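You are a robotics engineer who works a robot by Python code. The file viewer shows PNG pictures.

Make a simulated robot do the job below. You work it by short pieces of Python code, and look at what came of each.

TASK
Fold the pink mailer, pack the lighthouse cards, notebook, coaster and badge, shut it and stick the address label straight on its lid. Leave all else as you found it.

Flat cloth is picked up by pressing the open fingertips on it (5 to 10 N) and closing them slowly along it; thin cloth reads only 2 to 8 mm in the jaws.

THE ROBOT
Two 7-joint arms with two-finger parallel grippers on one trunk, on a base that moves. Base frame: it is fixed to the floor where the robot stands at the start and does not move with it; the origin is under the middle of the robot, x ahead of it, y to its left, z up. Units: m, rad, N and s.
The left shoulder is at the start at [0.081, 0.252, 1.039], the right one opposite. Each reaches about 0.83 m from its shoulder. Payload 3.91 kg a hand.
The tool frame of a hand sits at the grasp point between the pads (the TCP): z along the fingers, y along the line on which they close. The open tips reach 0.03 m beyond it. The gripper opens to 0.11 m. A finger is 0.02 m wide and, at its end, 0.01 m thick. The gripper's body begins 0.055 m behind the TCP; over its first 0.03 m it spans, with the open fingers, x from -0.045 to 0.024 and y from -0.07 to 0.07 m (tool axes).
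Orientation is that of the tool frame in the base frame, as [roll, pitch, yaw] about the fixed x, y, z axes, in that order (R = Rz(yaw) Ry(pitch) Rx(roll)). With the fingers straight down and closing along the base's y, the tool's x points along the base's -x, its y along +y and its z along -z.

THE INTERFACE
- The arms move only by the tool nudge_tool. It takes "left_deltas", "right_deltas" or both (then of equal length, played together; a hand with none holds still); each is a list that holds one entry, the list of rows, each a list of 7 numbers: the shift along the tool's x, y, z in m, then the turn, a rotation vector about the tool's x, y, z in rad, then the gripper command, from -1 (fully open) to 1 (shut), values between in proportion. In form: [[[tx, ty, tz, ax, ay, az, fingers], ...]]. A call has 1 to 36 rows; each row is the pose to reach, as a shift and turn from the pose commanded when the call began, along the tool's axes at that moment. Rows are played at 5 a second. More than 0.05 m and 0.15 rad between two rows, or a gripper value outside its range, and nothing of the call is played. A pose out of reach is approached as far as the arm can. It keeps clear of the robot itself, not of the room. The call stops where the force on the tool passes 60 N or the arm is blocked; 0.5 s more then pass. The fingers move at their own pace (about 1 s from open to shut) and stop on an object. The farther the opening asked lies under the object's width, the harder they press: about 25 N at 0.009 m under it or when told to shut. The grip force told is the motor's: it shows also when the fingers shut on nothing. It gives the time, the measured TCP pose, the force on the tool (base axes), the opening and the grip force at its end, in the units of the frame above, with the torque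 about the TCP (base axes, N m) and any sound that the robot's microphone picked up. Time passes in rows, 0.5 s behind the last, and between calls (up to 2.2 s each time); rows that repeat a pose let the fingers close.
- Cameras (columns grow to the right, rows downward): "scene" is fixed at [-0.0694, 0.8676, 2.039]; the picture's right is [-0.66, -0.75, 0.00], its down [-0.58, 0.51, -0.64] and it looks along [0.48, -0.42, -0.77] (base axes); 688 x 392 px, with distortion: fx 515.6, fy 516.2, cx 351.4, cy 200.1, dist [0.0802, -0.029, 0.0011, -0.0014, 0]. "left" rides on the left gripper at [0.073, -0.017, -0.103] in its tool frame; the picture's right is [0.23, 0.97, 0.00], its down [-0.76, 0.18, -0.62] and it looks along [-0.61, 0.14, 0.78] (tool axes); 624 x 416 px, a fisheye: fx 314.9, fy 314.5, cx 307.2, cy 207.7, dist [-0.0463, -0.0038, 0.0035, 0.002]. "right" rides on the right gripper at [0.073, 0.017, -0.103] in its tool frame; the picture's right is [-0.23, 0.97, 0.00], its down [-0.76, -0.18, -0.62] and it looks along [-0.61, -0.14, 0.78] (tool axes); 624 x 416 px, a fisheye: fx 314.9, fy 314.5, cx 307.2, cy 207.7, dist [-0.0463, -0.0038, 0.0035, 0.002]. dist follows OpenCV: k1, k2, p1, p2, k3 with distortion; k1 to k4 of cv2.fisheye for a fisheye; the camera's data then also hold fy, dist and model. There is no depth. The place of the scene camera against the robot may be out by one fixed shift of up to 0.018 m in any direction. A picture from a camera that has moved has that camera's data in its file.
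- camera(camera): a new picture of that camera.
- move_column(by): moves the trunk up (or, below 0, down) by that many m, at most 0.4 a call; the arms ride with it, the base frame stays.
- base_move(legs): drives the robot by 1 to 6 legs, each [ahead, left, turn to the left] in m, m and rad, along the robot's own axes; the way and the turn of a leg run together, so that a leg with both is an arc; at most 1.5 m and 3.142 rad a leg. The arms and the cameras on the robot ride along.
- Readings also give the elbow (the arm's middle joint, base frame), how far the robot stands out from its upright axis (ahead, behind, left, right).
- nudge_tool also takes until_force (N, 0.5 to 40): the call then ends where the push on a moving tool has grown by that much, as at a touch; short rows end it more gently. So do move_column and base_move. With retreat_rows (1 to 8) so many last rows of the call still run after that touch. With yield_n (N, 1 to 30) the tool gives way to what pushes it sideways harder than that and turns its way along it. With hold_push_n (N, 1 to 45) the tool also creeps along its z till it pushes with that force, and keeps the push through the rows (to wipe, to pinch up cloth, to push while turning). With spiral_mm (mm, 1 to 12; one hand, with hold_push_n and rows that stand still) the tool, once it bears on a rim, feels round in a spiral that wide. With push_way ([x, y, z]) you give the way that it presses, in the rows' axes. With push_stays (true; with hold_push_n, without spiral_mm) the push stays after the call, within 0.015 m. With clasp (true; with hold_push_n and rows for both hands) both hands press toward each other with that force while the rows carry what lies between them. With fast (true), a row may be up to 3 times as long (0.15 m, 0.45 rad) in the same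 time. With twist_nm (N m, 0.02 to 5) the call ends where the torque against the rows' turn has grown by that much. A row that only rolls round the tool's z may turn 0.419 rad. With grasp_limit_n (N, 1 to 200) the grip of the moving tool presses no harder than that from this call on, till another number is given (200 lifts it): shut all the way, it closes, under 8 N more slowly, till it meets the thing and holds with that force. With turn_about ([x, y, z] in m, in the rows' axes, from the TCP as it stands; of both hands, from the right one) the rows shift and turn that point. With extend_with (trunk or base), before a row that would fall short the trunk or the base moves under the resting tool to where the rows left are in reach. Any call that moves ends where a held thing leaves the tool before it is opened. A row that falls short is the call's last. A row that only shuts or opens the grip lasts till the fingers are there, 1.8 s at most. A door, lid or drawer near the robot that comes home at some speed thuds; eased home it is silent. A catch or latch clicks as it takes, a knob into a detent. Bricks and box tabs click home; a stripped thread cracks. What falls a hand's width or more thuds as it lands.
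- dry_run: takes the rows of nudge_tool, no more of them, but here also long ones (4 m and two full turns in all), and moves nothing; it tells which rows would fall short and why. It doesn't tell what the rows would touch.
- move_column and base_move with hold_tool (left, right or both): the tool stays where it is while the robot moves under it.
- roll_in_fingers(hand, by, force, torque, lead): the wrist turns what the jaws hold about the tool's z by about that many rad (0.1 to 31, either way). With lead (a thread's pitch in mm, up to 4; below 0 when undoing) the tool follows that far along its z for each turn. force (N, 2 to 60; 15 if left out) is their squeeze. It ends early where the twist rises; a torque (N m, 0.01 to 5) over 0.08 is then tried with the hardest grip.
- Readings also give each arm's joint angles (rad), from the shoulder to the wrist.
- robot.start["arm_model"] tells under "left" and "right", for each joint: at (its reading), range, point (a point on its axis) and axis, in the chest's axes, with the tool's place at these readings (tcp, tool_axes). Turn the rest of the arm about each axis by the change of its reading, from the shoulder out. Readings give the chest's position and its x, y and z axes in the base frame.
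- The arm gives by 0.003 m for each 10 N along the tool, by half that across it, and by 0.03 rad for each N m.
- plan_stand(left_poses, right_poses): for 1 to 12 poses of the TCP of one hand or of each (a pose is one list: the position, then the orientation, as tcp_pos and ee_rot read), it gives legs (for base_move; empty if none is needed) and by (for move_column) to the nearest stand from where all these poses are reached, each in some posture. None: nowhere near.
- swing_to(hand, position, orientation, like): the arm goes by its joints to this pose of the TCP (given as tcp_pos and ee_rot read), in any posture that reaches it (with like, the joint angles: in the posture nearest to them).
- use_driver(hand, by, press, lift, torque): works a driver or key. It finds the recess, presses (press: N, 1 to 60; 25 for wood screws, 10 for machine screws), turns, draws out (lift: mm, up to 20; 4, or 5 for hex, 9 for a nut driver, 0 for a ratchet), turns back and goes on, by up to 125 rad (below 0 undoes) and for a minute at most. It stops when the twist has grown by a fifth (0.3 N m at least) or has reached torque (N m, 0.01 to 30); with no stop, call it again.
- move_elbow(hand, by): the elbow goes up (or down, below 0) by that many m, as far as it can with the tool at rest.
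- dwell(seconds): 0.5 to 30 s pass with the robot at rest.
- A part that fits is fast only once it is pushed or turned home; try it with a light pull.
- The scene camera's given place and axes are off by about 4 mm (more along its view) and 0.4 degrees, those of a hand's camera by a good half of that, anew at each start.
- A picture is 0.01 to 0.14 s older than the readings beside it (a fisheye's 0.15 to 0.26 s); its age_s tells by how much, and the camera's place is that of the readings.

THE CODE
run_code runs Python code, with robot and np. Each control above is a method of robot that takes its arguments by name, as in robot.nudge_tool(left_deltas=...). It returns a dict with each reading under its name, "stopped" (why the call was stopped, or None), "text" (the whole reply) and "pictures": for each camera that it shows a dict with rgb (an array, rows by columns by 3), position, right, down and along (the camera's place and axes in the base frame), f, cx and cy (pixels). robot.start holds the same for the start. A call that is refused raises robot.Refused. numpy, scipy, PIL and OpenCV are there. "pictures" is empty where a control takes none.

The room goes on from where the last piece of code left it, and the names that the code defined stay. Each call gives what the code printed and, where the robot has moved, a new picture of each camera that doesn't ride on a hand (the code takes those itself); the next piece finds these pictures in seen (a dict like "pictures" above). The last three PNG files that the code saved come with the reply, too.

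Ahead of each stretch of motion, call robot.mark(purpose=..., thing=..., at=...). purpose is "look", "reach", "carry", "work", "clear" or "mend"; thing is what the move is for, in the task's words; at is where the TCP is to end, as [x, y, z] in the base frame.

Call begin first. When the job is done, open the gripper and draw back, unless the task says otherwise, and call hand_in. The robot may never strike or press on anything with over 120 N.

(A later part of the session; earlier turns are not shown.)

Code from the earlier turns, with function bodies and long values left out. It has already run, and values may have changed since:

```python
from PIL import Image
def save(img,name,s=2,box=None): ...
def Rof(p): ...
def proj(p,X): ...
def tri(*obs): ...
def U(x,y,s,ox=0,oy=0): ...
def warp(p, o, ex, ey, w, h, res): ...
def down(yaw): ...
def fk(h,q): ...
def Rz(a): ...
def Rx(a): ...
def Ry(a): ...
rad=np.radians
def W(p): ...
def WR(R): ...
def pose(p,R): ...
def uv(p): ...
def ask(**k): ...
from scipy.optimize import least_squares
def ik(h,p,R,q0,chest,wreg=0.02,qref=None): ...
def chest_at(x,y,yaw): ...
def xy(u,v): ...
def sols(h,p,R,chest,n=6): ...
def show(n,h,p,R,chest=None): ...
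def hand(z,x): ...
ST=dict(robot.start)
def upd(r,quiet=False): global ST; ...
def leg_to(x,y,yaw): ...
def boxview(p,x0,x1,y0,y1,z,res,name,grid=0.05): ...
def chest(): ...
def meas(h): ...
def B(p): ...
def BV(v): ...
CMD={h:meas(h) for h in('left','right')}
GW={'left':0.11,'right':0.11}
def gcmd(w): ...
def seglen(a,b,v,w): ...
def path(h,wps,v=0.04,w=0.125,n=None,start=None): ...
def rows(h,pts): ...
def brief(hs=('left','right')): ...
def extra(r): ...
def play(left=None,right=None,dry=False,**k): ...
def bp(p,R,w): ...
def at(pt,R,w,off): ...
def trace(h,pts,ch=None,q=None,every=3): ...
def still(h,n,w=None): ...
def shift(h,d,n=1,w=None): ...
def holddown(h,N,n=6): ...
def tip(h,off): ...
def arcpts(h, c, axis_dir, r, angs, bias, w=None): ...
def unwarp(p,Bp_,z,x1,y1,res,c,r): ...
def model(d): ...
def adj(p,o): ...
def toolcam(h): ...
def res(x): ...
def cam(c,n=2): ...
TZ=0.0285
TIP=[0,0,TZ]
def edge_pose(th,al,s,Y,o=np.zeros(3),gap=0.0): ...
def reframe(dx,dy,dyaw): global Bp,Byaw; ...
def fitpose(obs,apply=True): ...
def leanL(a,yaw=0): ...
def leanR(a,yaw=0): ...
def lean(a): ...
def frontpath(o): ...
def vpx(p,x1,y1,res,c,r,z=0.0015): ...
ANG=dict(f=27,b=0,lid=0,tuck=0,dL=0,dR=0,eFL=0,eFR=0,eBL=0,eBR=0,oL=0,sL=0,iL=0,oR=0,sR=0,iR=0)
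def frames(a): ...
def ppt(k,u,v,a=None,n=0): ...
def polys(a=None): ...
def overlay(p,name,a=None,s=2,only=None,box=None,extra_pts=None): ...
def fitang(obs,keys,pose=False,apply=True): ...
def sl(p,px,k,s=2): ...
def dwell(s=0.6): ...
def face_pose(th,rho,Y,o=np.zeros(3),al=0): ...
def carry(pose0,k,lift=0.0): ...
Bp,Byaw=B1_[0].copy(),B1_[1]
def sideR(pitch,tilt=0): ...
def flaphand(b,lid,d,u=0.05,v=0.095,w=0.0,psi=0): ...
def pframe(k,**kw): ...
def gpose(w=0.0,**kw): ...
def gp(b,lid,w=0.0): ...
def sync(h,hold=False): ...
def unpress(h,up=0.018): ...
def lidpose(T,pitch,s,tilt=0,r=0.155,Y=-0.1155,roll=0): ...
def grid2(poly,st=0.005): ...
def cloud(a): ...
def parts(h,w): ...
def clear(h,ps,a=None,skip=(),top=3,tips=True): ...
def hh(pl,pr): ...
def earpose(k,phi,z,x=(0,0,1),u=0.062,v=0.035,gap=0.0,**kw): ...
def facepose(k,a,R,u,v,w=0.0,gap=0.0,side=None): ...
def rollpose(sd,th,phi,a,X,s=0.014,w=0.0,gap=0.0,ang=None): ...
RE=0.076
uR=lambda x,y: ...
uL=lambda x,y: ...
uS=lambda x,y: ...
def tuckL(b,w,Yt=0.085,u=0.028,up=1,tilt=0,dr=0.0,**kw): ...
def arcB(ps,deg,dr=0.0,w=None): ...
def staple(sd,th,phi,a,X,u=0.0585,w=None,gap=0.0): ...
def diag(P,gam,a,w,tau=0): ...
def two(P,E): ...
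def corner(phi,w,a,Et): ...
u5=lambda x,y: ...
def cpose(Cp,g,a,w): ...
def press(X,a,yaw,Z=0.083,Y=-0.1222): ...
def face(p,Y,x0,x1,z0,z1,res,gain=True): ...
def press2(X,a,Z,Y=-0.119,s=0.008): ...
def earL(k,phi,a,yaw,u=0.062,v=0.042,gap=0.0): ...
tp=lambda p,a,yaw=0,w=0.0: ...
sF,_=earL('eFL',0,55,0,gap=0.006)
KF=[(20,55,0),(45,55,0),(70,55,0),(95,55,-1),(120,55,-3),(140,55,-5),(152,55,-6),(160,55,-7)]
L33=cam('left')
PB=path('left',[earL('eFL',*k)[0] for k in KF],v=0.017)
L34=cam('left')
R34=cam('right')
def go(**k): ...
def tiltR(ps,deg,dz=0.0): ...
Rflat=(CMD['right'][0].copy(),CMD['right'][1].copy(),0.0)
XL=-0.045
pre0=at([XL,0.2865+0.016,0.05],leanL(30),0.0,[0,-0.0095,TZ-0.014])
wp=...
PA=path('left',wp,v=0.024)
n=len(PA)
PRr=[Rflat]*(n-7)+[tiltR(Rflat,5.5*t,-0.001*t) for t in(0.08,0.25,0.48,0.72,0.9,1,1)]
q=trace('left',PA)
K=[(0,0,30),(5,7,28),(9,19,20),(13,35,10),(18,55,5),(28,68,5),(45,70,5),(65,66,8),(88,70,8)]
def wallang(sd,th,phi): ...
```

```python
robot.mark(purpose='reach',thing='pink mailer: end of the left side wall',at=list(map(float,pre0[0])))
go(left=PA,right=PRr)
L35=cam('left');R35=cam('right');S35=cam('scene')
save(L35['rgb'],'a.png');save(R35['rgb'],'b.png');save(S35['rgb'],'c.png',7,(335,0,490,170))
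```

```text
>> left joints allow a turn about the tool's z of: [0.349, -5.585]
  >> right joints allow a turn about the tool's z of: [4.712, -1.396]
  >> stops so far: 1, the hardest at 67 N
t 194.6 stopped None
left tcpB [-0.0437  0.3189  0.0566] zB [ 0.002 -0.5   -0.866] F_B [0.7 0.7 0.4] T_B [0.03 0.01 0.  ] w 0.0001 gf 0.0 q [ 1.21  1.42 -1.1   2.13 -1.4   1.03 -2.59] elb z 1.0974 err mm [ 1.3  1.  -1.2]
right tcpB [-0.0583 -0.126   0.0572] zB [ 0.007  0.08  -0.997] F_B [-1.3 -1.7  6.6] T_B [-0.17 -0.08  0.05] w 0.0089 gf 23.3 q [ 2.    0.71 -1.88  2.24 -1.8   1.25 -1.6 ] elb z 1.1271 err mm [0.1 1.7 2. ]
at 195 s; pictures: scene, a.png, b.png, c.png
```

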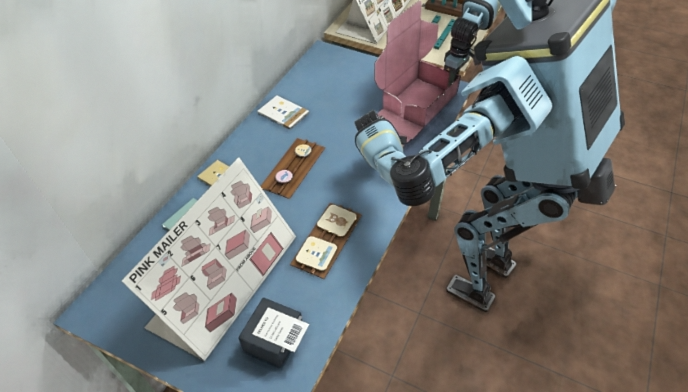

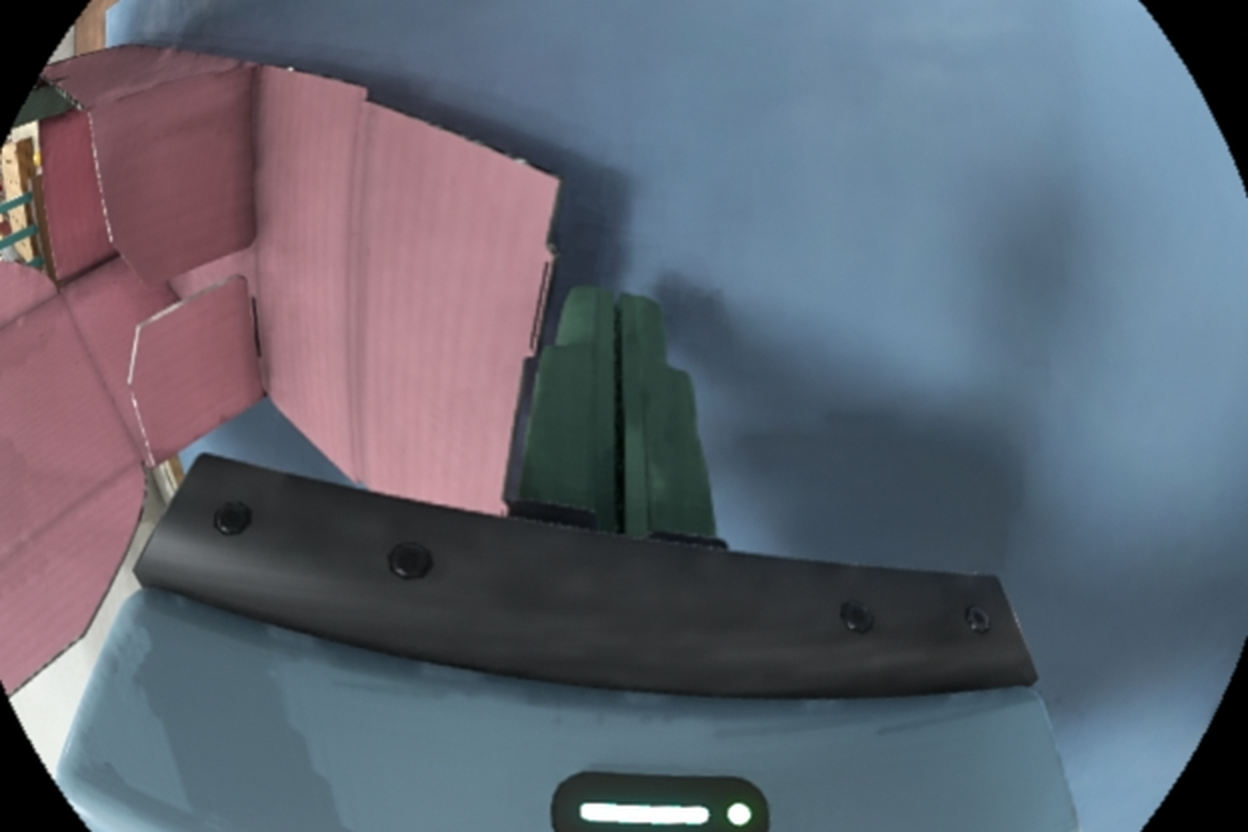

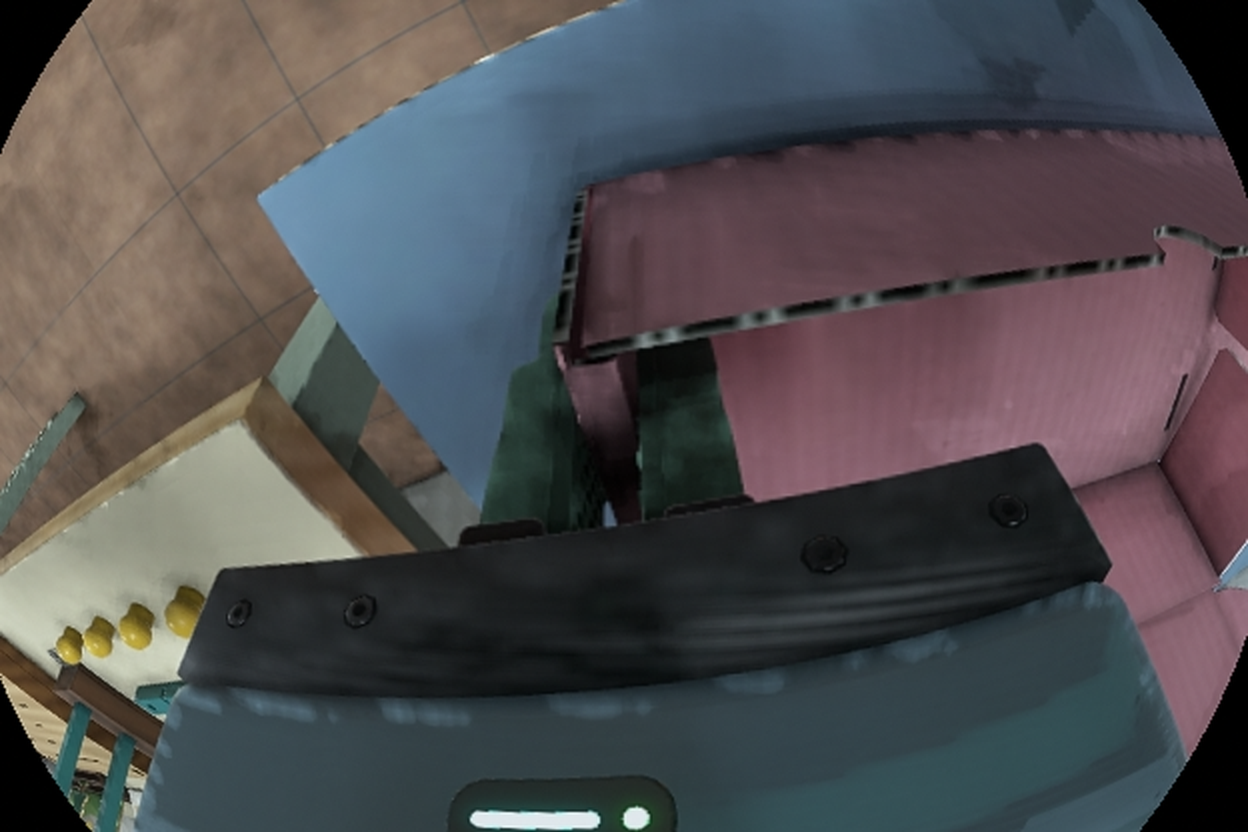

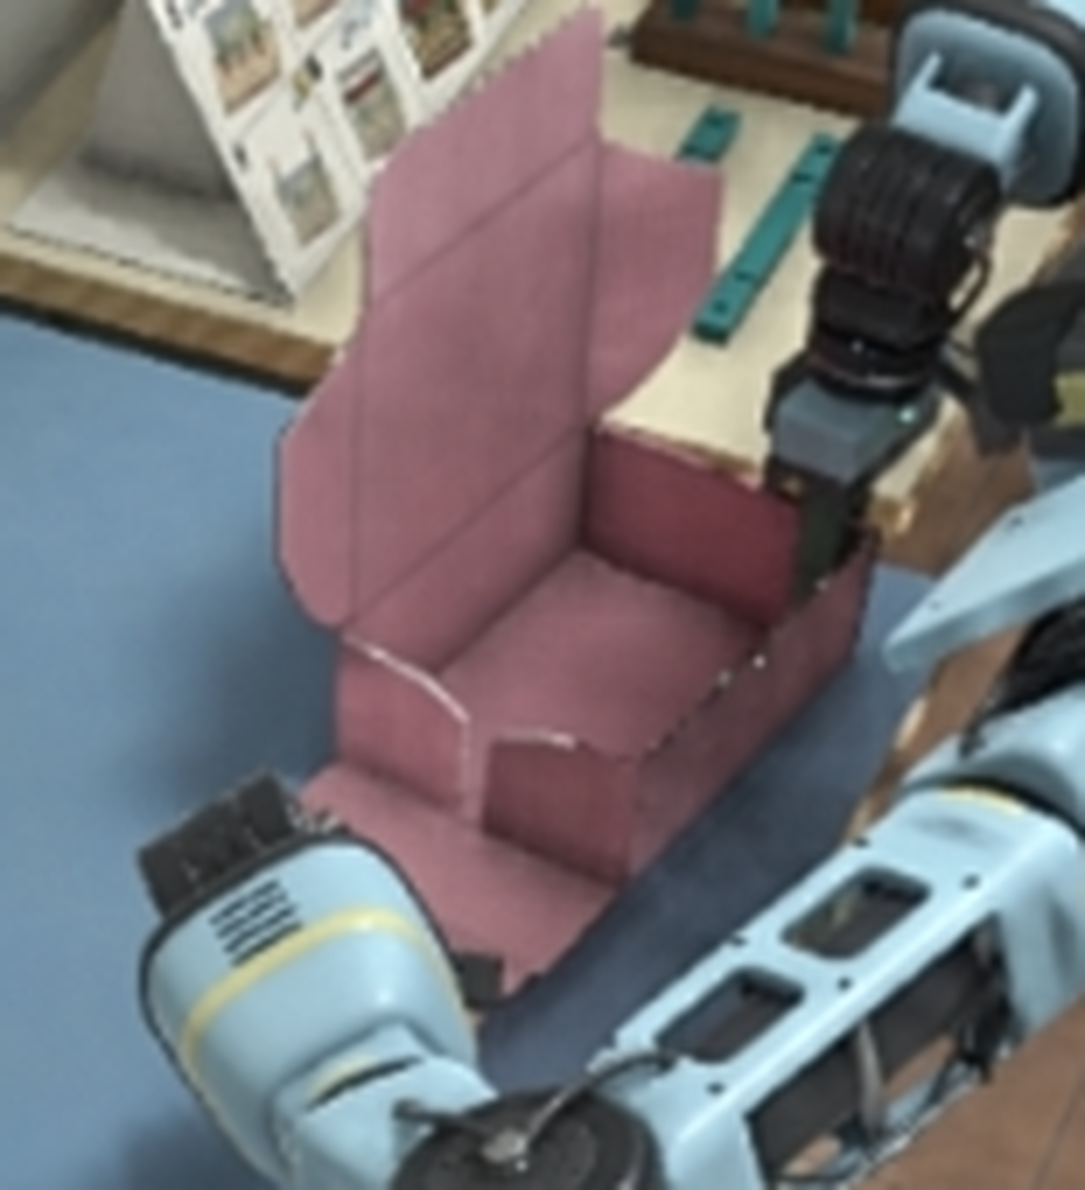

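```python
def fitt(obs,keys,t0=5):
    def P3(x,k,u,v):
        a=dict(ANG);a.update(zip(keys,x[4:]));P=np.array([u,v,0.0015]) if k is None else ppt(k,u,v,a)
        c=np.array([0,-0.1272,0]);P=c+Rx(rad(x[3]))@(P-c);return Rz(rad(x[2]))@P+[x[0]/1000,x[1]/1000,0]
    def r(x): return np.r_[np.ravel([proj(p,W(P3(x,k,u,v)))[0]-np.array(px) for p,px,k,u,v in obs]),x[:3]*0.3]
    f=least_squares(r,np.r_[0,0,0,t0,[ANG[k] for k in keys]]);print(f.x.round(2),keys,f.fun.round(1));return f.x,P3
ANG.update(f=91,oL=0,sL=0,iL=0)
u2=lambda x,y:U(x,y,2)
x,P3=fitt([(L35,u2(366,87),'oL',0.0777,-0.084),(L35,u2(559,180),'iL',0.0735,-0.0775),(L35,u2(553,252),'iL',0.076,-0.059),(L35,u2(533,357),'iL',0.076,-0.031),sl(L35,(256,327),'BL'),sl(R35,(1176,402),'BL'),(R35,u2(588,187),'oR',0,-0.084),(R35,u2(1160,258),'f',0.077,-0.0105),(L35,u2(92,112),'f',0.077,0.1215),
(L35,u2(138,325),'eBL',0.0805,0.0595),(L35,u2(130,383),'eBL',0.056,0.0715),(L35,u2(240,276),'eBL',0.0805,0.006),(L35,u2(252,245),'eFL',0.0805,0.006),(L35,u2(113,245),'eFL',0.056,0.0715),(R35,u2(1222,350),'eBL',0.0805,0.006),(R35,u2(1213,315),'eFL',0.0805,0.006)],['oL','eBL','eFL','f','b'])
print('tab edge',P3(x,'iL',0.076,-0.045),'flank',tip('left',[0,-0.0102,TZ-0.014]),'low',tip('left',[0,0.0102,TZ]))
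```

```text
[ 2.2  -0.5  -0.61  3.92  0.78 81.92 84.58 90.95 83.69] ['oL', 'eBL', 'eFL', 'f', 'b'] [ 0.6  1.6 -0.5  0.8 -0.9  1.2 -0.4 -4.5  1.8 -1.4 -2.9  0.6  0.5 -0.8  3.7  2.2 -1.9 -2.   0.1  1.  -0.1 -0.4 -0.  -2.5  1.3  0.4  1.4 -0.9  1.8 -0.6 -0.
  3.8  0.7 -0.2 -0.2]
tab edge [-0.0397  0.2854  0.0317] flank [-0.0437  0.3029  0.0491] low [-0.0436  0.3135  0.0268]
at 195 s; pictures: none, as the robot has not moved
```

```python
reframe(0.0022,-0.0005,-0.4);ANG.update(eBL=82,eFL=84.6,f=91,b=84)
sync('left');XL=-0.047
def rollL(th,phi,a,tau=0.0,s=0.016,gap=0.0,w=0.0):
    ps,A=rollpose('L',th,phi,a,XL,s=s,gap=gap+0.0005,w=w);c=np.array([0,-0.1272,0])
    P=ppt('iL',RE,XL,A);d=c+Rx(rad(tau))@(P-c)-P
    return (ps[0]+Rz(Byaw)@d,ps[1],ps[2])
K=[(0,0,30,4.2,0.016,0.006),(0,0,30,4.2),(4,6,27,2.4),(8,18,20,1.0),(13,35,10,0.6),(18,56,5,0.4)]
wp=[rollL(*k) for k in K];[print(B(p[0]),clear('left',p,dict(ANG,iL=90,sL=90),top=1)) for p in wp]
P=path('left',wp,v=0.011,w=0.07);n=len(P);print(n)
z=[B(p[0]+p[1]@TIP)[2] for p in P];print(np.round(z,3))
i0=int(np.argmin([np.linalg.norm(p[0]-wp[1][0]) for p in P]));print(i0)
PRr=[tiltR(Rflat,5.5,-0.001)]*(i0+1)+[tiltR(Rflat,t,dz) for t,dz in((4.2,-0.0015),(2.6,-0.002),(1.0,-0.003),(-0.2,-0.004),(-0.8,-0.004))]
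robot.mark(purpose='work',thing='pink mailer: fold the left side wall up',at=list(map(float,wp[-1][0])))
go(left=P,right=PRr)
L36=cam('left');R36=cam('right');ANG.update(wallang('L',18,56));overlay(L36,'a.png');overlay(R36,'b.png')
```

```text
[-0.047   0.3056  0.0333] tip+/table 4
[-0.047   0.3004  0.0363] tip+/table 7
[-0.047   0.2988  0.0436] tip+/table 14
[-0.047   0.2911  0.062 ] tip+/table 32
[-0.047   0.2703  0.0929] tip+/table 63
[-0.047   0.2366  0.1174] tip-/sL 83
13
[0.016 0.009 0.011 0.02  0.029 0.038 0.047 0.056 0.064 0.071 0.078 0.084 0.089]
2
  >> left joints allow a turn about the tool's z of: [1.047, -4.887]
  >> right joints allow a turn about the tool's z of: [4.712, -1.396]
  >> stops so far: 1, the hardest at 67 N
t 197.7 stopped None
left tcpB [-0.046   0.2349  0.1184] zB [-0.004 -0.083 -0.997] F_B [0.7 2.9 0.4] T_B [ 0.05 -0.02  0.01] w 0.0001 gf 0.1 q [ 1.56  1.01 -1.16  2.31 -1.72  1.66 -1.9 ] elb z 1.0645 err mm [ 1.  -1.6  1. ]
right tcpB [-0.0596 -0.1223  0.0567] zB [ 0.007 -0.012 -1.   ] F_B [-2.  -7.1 12.1] T_B [ 0.17 -0.51 -0.06] w 0.0089 gf 24.2 q [ 2.02  0.63 -1.89  2.21 -1.78  1.33 -1.55] elb z 1.1319 err mm [ 0.2 -0.9  4.8]
at 198 s; pictures: scene, a.png, b.png
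```

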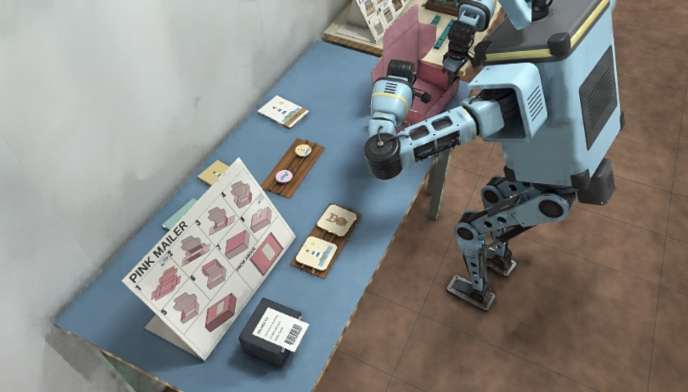

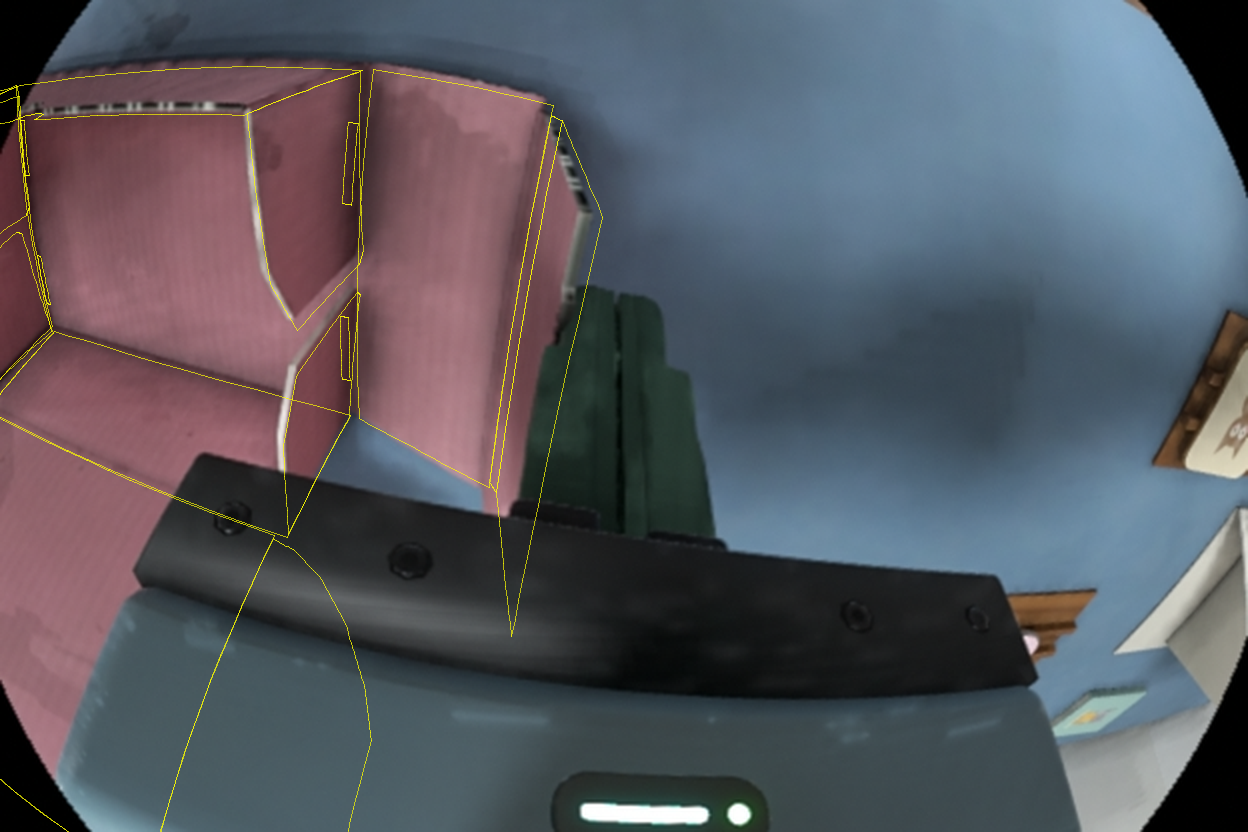

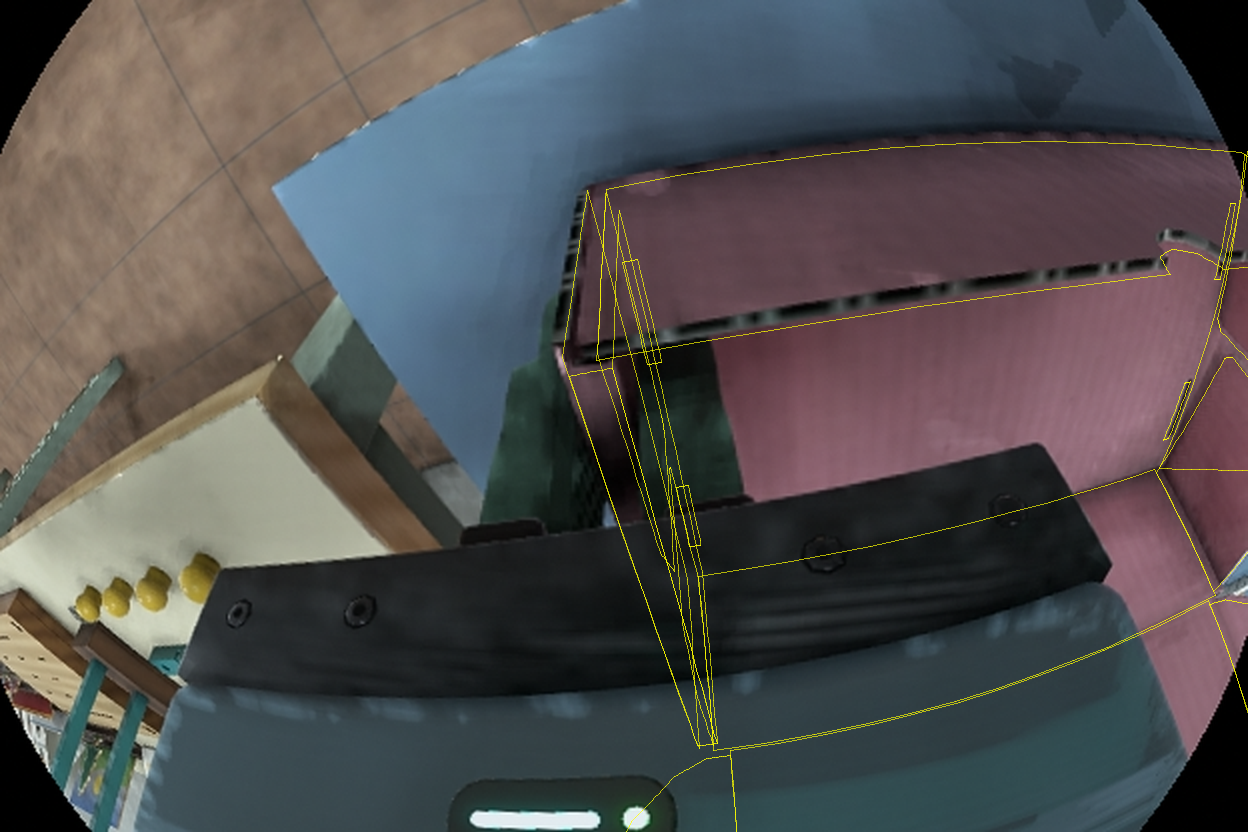

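```python
fitang([(L36,u2(546,99),'oL',0.0777,-0.084),(L36,u2(585,212),'iL',0.0735,-0.0775),(L36,u2(372,63),'oL',0,-0.084),(L36,u2(249,108),'f',0.077,0.1215),(L36,u2(360,418),'oL',0,0.084),(L36,u2(482,484),'oL',0.0777,0.084),sl(R36,(1178,402),'BL'),(R36,u2(588,186),'oR',0,-0.084),(L36,u2(293,319),'eFL',0.0805,0.0595),(L36,u2(291,368),'eBL',0.0805,0.0595)],['oL','iL','f','eFL','eBL'],pose=True)
E=ppt('iL',0.076,XL);p,R=meas('left');print('tab end in tool',R.T@(W(E)-p),'s',TZ-(R.T@(W(E)-p))[2]);overlay(L36,'a.png')
```

```text
pose mm,deg [-2.16  0.42  0.13] {'oL': np.float64(22.4), 'iL': np.float64(18.7), 'f': np.float64(91.1), 'eFL': np.float64(86.6), 'eBL': np.float64(83.8)} res px [ 0.3  0.1  0.3 -2.1  1.6  0.4 -2.1 -0.2 -0.  -1.6  0.9  3.7  0.5  2.9 -0.5 -1.  -0.4  2.4 -0.1  0.3]
tab end in tool [ 0.0036 -0.0119  0.0097] s 0.01875972801921124
at 198 s; pictures: a.png
```

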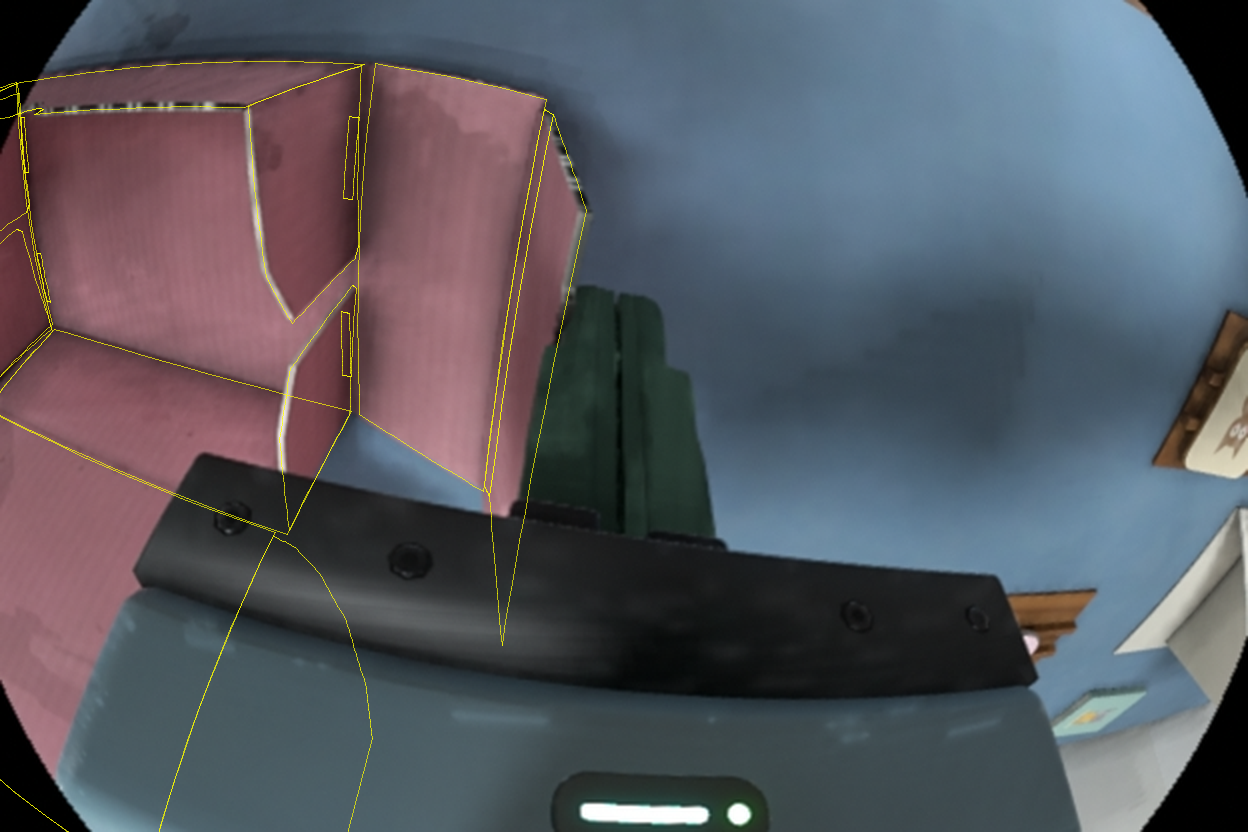

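```python
def wallang(sd,th,phi):
    s=min(phi*0.63,72);return dict(ANG,**{'o'+sd:th,'s'+sd:s,'i'+sd:phi-s})
sync('left');XL=float(B(CMD['left'][0])[0]);print(XL,B(CMD['left'][0]),B(rollpose('L',22.4,52.3,5,XL,s=0.0188,gap=0.0005)[0][0]))
TH=[25,29,35,42,49,56,63,70,76,81,85,88,89.5,90];PH=[57,62,65,66,66,66,67,68,70,73,77,82,88,95];WW=[0,0,0.006,0.013,0.02,0.027,0.034,0.041,0.048,0.055,0.062,0.066,0.066,0.062]
P=[]
for th,ph,w in zip(TH,PH,WW):
    a=5+3*(th-22)/68
    p=staple('L',th,ph,a,XL,u=0.0485,w=w)[0] if th+ph>90 else rollpose('L',th,ph,a,XL,s=0.0185,w=w)[0]
    P.append(p);print(th,ph,B(p[0]),clear('left',p,wallang('L',th,ph),skip=('iL',),top=1),hh(p,(*meas('right'),0.009)))
robot.mark(purpose='work',thing='pink mailer: roll the left inner wall over the ears',at=list(map(float,P[-1][0])))
go(left=P);brief(['right'])
L37=cam('left');ANG.update(wallang('L',90,95));ANG.update(eFL=90,eBL=90);overlay(L37,'a.png');S37=cam('scene');overlay(S37,'c.png',s=7,box=(335,0,490,170))
```

```text
-0.04344642600040803 [-0.0434  0.2342  0.1182] [-0.0434  0.2337  0.1182]
25 57 [-0.0434  0.2219  0.1242] tip-/sL 57 hands body/body 208
29 62 [-0.0434  0.2084  0.1307] tip-/sL 57 hands body/body 195
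35 65 [-0.0434  0.1972  0.1367] tip+/sL 55 hands body/body 185
42 66 [-0.0434  0.1862  0.142 ] tip+/sL 52 hands body/body 175
49 66 [-0.0434  0.1756  0.1457] tip+/sL 49 hands body/body 165
56 66 [-0.0434  0.1646  0.1476] tip+/sL 45 hands body/body 155
63 67 [-0.0434  0.1526  0.147 ] tip+/sL 39 hands body/body 144
70 68 [-0.0434  0.1407  0.1443] tip+/sL 33 hands body/body 132
76 70 [-0.0434  0.1307  0.1394] tip+/sL 26 hands body/body 121
81 73 [-0.0434  0.1228  0.1327] tip+/sL 20 hands body/body 113
85 77 [-0.0434  0.1173  0.1248] tip+/sL 17 hands body/body 107
88 82 [-0.0434  0.1127  0.1163] tip+/sL 12 hands body/body 102
89.5 88 [-0.0434  0.1095  0.1092] tip+/oL 10 hands body/body 99
90 95 [-0.0434  0.1066  0.1026] tip+/oL 6 hands body/body 96
  >> left joints allow a turn about the tool's z of: [1.396, -4.712]
  >> stops so far: 1, the hardest at 67 N
t 201.2 stopped None
left tcpB [-0.045   0.1094  0.1039] zB [-0.004 -0.14  -0.99 ] F_B [0.6 0.3 2.3] T_B [-0.08 -0.01  0.01] w 0.0619 gf 0.7 q [ 1.58  0.63 -1.26  2.2  -1.83  1.67 -1.63] elb z 1.0289 err mm [-1.5  2.8  1.3]
right tcpB [-0.0576 -0.1221  0.0566] zB [ 0.007 -0.012 -1.   ] F_B [-2.  -5.1 12.8] T_B [ 0.24 -0.2  -0.01] w 0.0089 gf 24.0 q [ 2.01  0.63 -1.89  2.21 -1.78  1.33 -1.55] elb z 1.131 err mm [ 0.3 -0.4  4.7]
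at 201 s; pictures: scene, a.png, c.png
```

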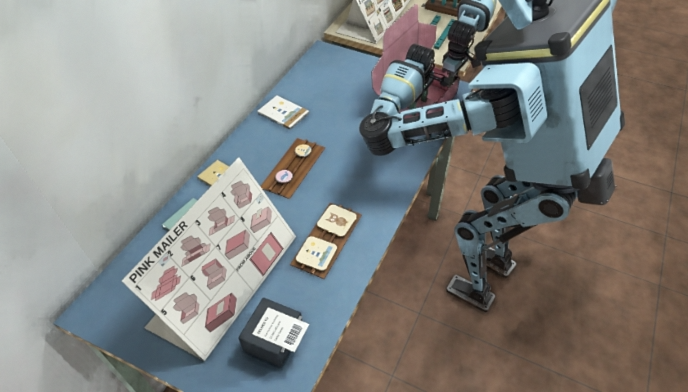

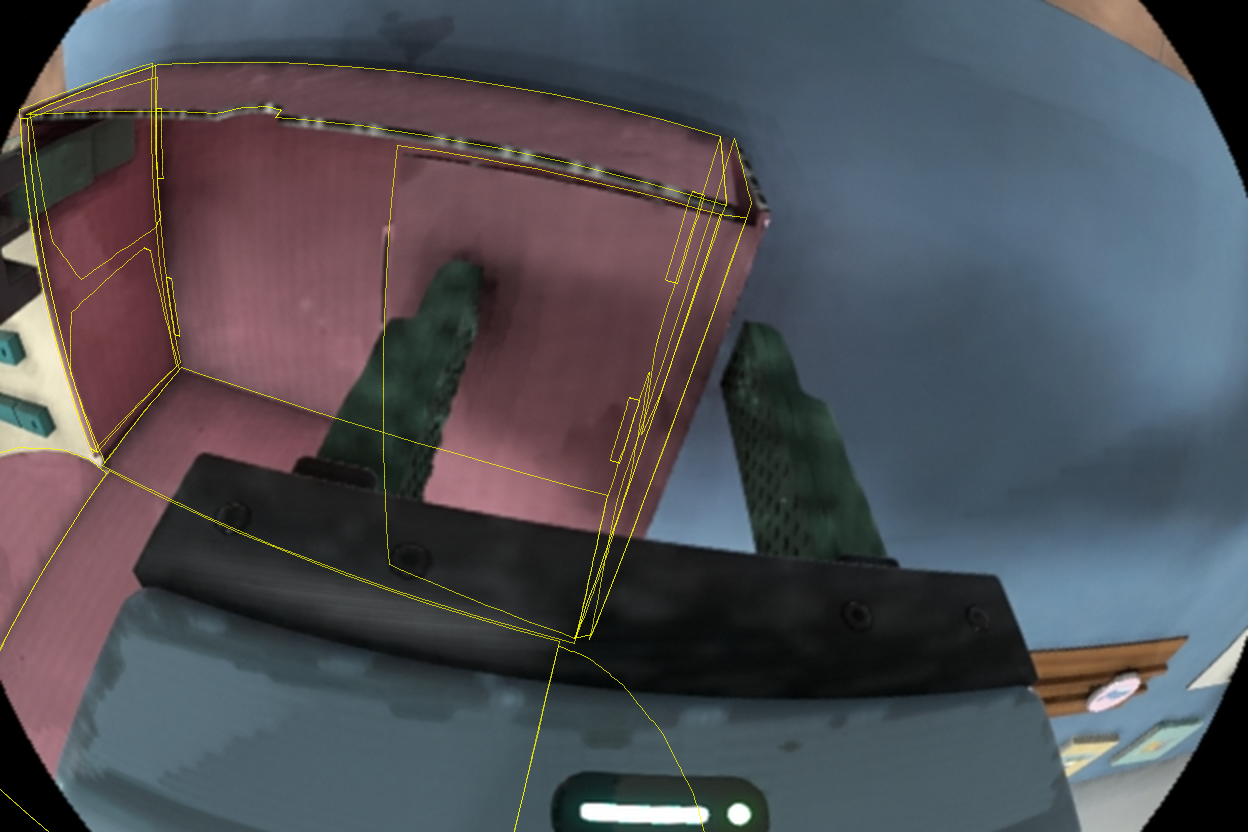

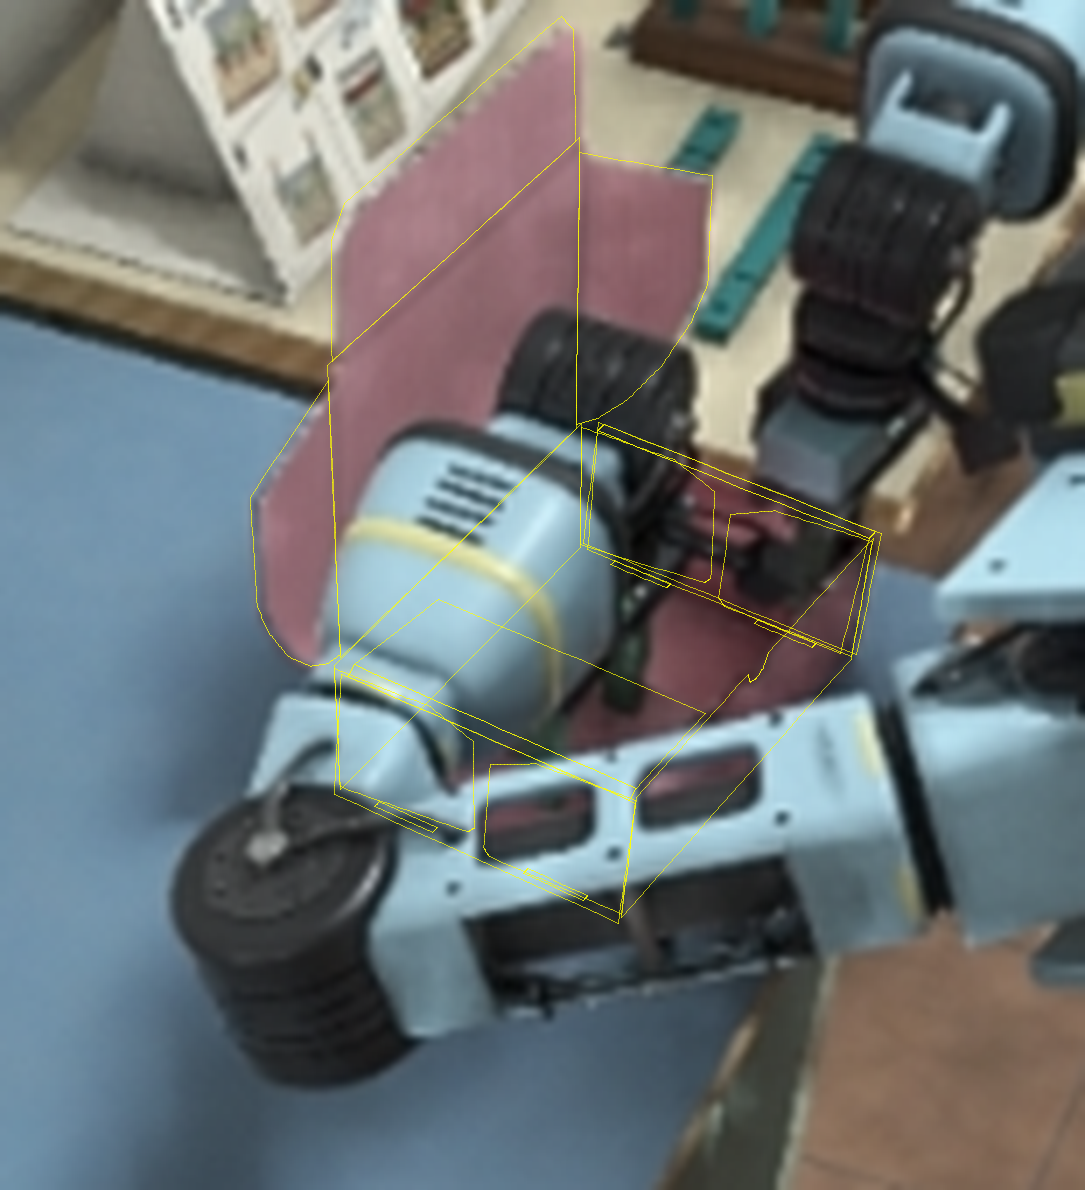

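```python
fitang([(L37,u2(768,222),'oL',0.0777,-0.084),(L37,u2(401,153),'iL',0.0735,-0.0775),(L37,u2(738,141),'oL',0,-0.084),(L37,u2(279,120),'f',0.077,0.0105),(L37,u2(180,370),None,0.0832,-0.1185),(L37,u2(386,229),'iL',0.076,-0.059)],['oL','iL'],pose=True)
sync('left');w0=ST['left_width'];GW['left']=w0;C=tip('left',[0,-w0/2,TZ]);o,e,s_,n=frames(ANG)['iL'];uC=(C-o)@e;print(C,'u',uC,'n',(C-o)@n,'outer',tip('left',[0,w0/2,TZ]))
XL=float(C[0])
K=[(89.5,104,7,0.004),(90,114,6,0.003),(90,125,5,0.002),(90,135,4,0.0008),(90,144,3,0.0005),(90,152,2.2,0.0005),(90,160,1.4,0.0005),(90,167,0.7,0.0005),(90,174,0.2,0.0005)]
P=[staple('L',th,ph,a,XL,u=uC-0.0008*(ph-95)/80,gap=g)[0] for th,ph,a,g in K]
for p in P: print(B(p[0]),round(p[2],4))
```

```text
pose mm,deg [-0.06 -0.07 -0.82] {'oL': np.float64(88.0), 'iL': np.float64(32.0)} res px [-1.3 -2.9  1.6  2.5 -0.7  1.6  0.1 -1.1  1.5 -2.2  0.3  0.6]
[-0.0461  0.0742  0.08  ] u 0.04888576114274474 n 0.0025579693448599303 outer [-0.047   0.1355  0.0713]
[-0.0461  0.1061  0.0956] 0.0594
[-0.0461  0.1057  0.0872] 0.0558
[-0.0461  0.107   0.0798] 0.0501
[-0.0461  0.1087  0.0741] 0.0434
[-0.0461  0.1109  0.0697] 0.0372
[-0.0461  0.1134  0.0665] 0.0315
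[-0.0461  0.116   0.0641] 0.0253
[-0.0461  0.1185  0.0626] 0.0197
[-0.0461  0.1212  0.0617] 0.0139
at 201 s; pictures: none, as the robot has not moved
```

```python
robot.mark(purpose='work',thing='pink mailer: press the left inner wall out against the ears',at=list(map(float,P[-1][0])))
r=play(left=P,until_force=26);brief(['right'])
L38=cam('left');ANG.update(wallang('L',90,174));overlay(L38,'a.png');R38=cam('right');save(R38['rgb'],'b.png',5,(460,90,624,300))
```

```text
>> left joints allow a turn about the tool's z of: [1.396, -4.712]
  >> stops so far: 1, the hardest at 67 N
t 204.2 stopped None
left tcpB [-0.0443  0.1187  0.0672] zB [ 0.003 -0.022 -1.   ] F_B [-0.5 -4.7 11.4] T_B [-0.4   0.04  0.32] w 0.0199 gf 15.5 q [ 1.56  0.6  -1.36  2.16 -1.92  1.71 -1.65] elb z 1.0221 err mm [ 1.8 -2.5  5.5]
right tcpB [-0.0557 -0.1228  0.0566] zB [ 0.007 -0.011 -1.   ] F_B [-1.4 -3.3 13.2] T_B [0.17 0.07 0.05] w 0.0089 gf 24.2 q [ 2.01  0.63 -1.89  2.21 -1.78  1.33 -1.55] elb z 1.131 err mm [ 0.3 -0.4  4.7]
at 204 s; pictures: scene, a.png, b.png
```

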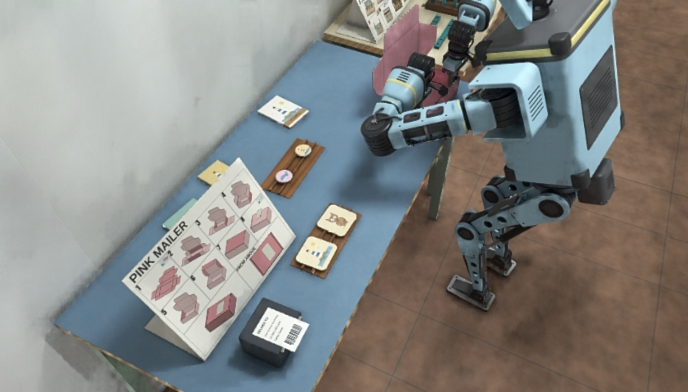

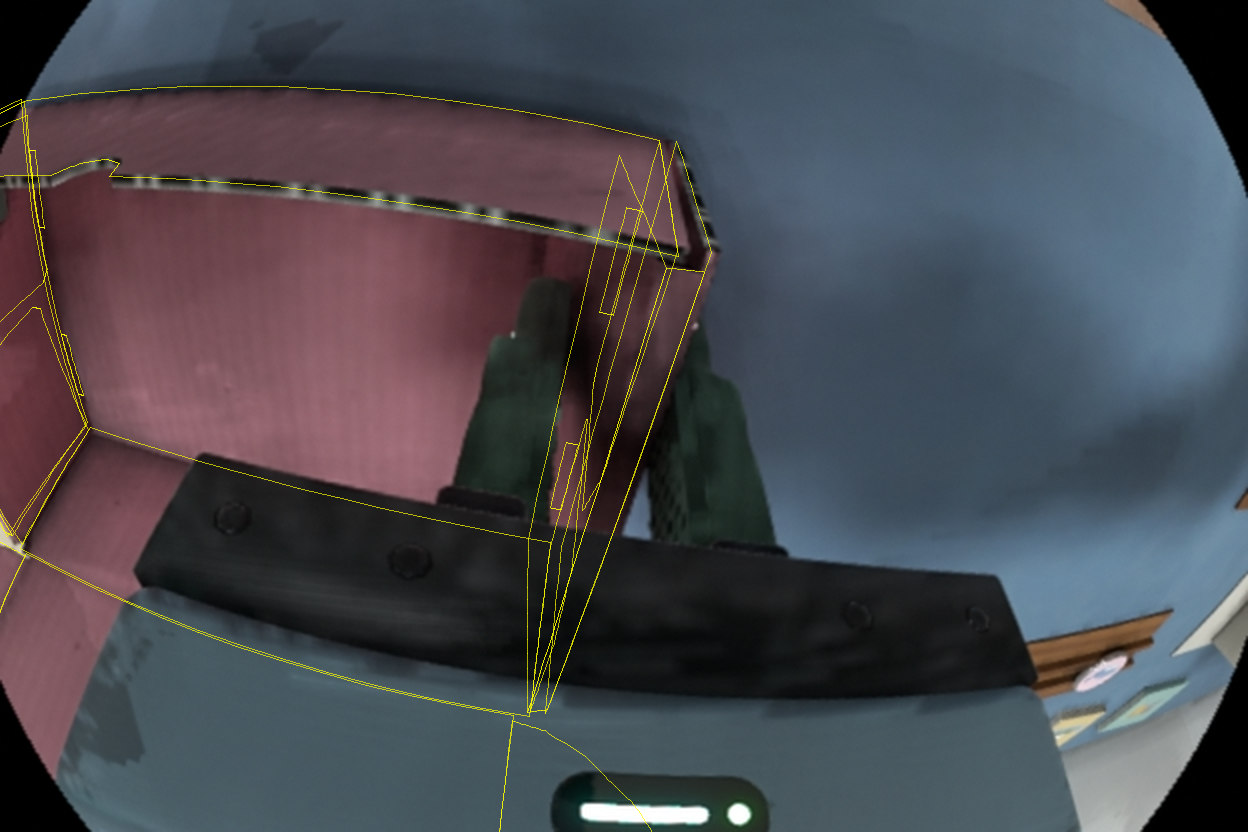

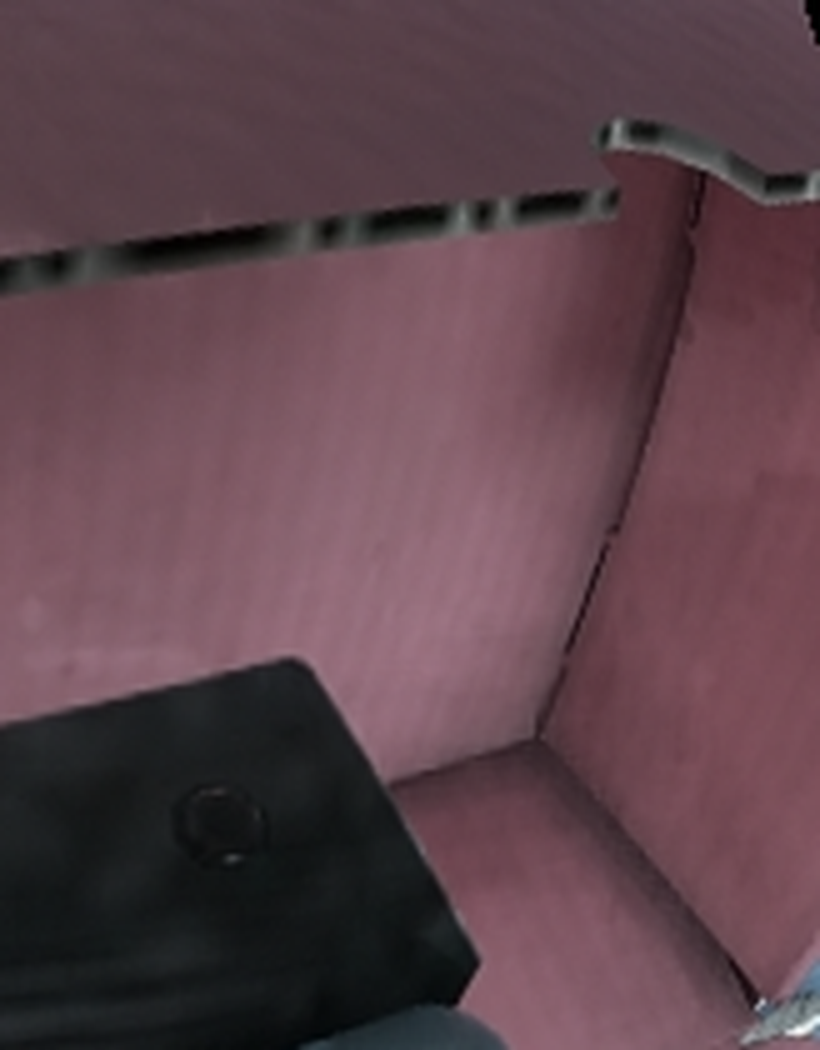

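```python
L38=cam('left',6);R38=cam('right',6)
save(L38['rgb'],'a.png',12,(290,90,380,170))
fitang([(R38,U(541,738,5,460,90),'iL',0.0735,0.0775),(R38,U(612,537,5,460,90),'iL',0.076,0.031),(R38,U(567,655,5,460,90),'iL',0.076,0.059),(L38,u2(546,240),'iL',0.076,-0.059)],['iL','sL'],apply=False)
def faceR(p,Y,x0,x1,z0,z1,res):
    im=warp(p,W([x0,Y,z1]),Rz(Byaw)@[1,0,0],np.array([0,0,-1.]),x1-x0,z1-z0,res).astype(float)
    lo,hi=np.percentile(im,0.5),np.percentile(im,97);return (np.clip((im-lo)/(hi-lo),0,1)**0.7*255).astype(np.uint8)
Image.fromarray(faceR(R38,0.102,-0.06,0.095,-0.02,0.03,0.00012)).save('b.png')
```

```text
pose mm,deg [ 0.  0. -0.] {'iL': np.float64(88.5), 'sL': np.float64(75.4)} res px [  0.6   3.9   0.1   4.9  -0.1   4.8   4.3 -15.5]
at 204 s; pictures: a.png, b.png
```

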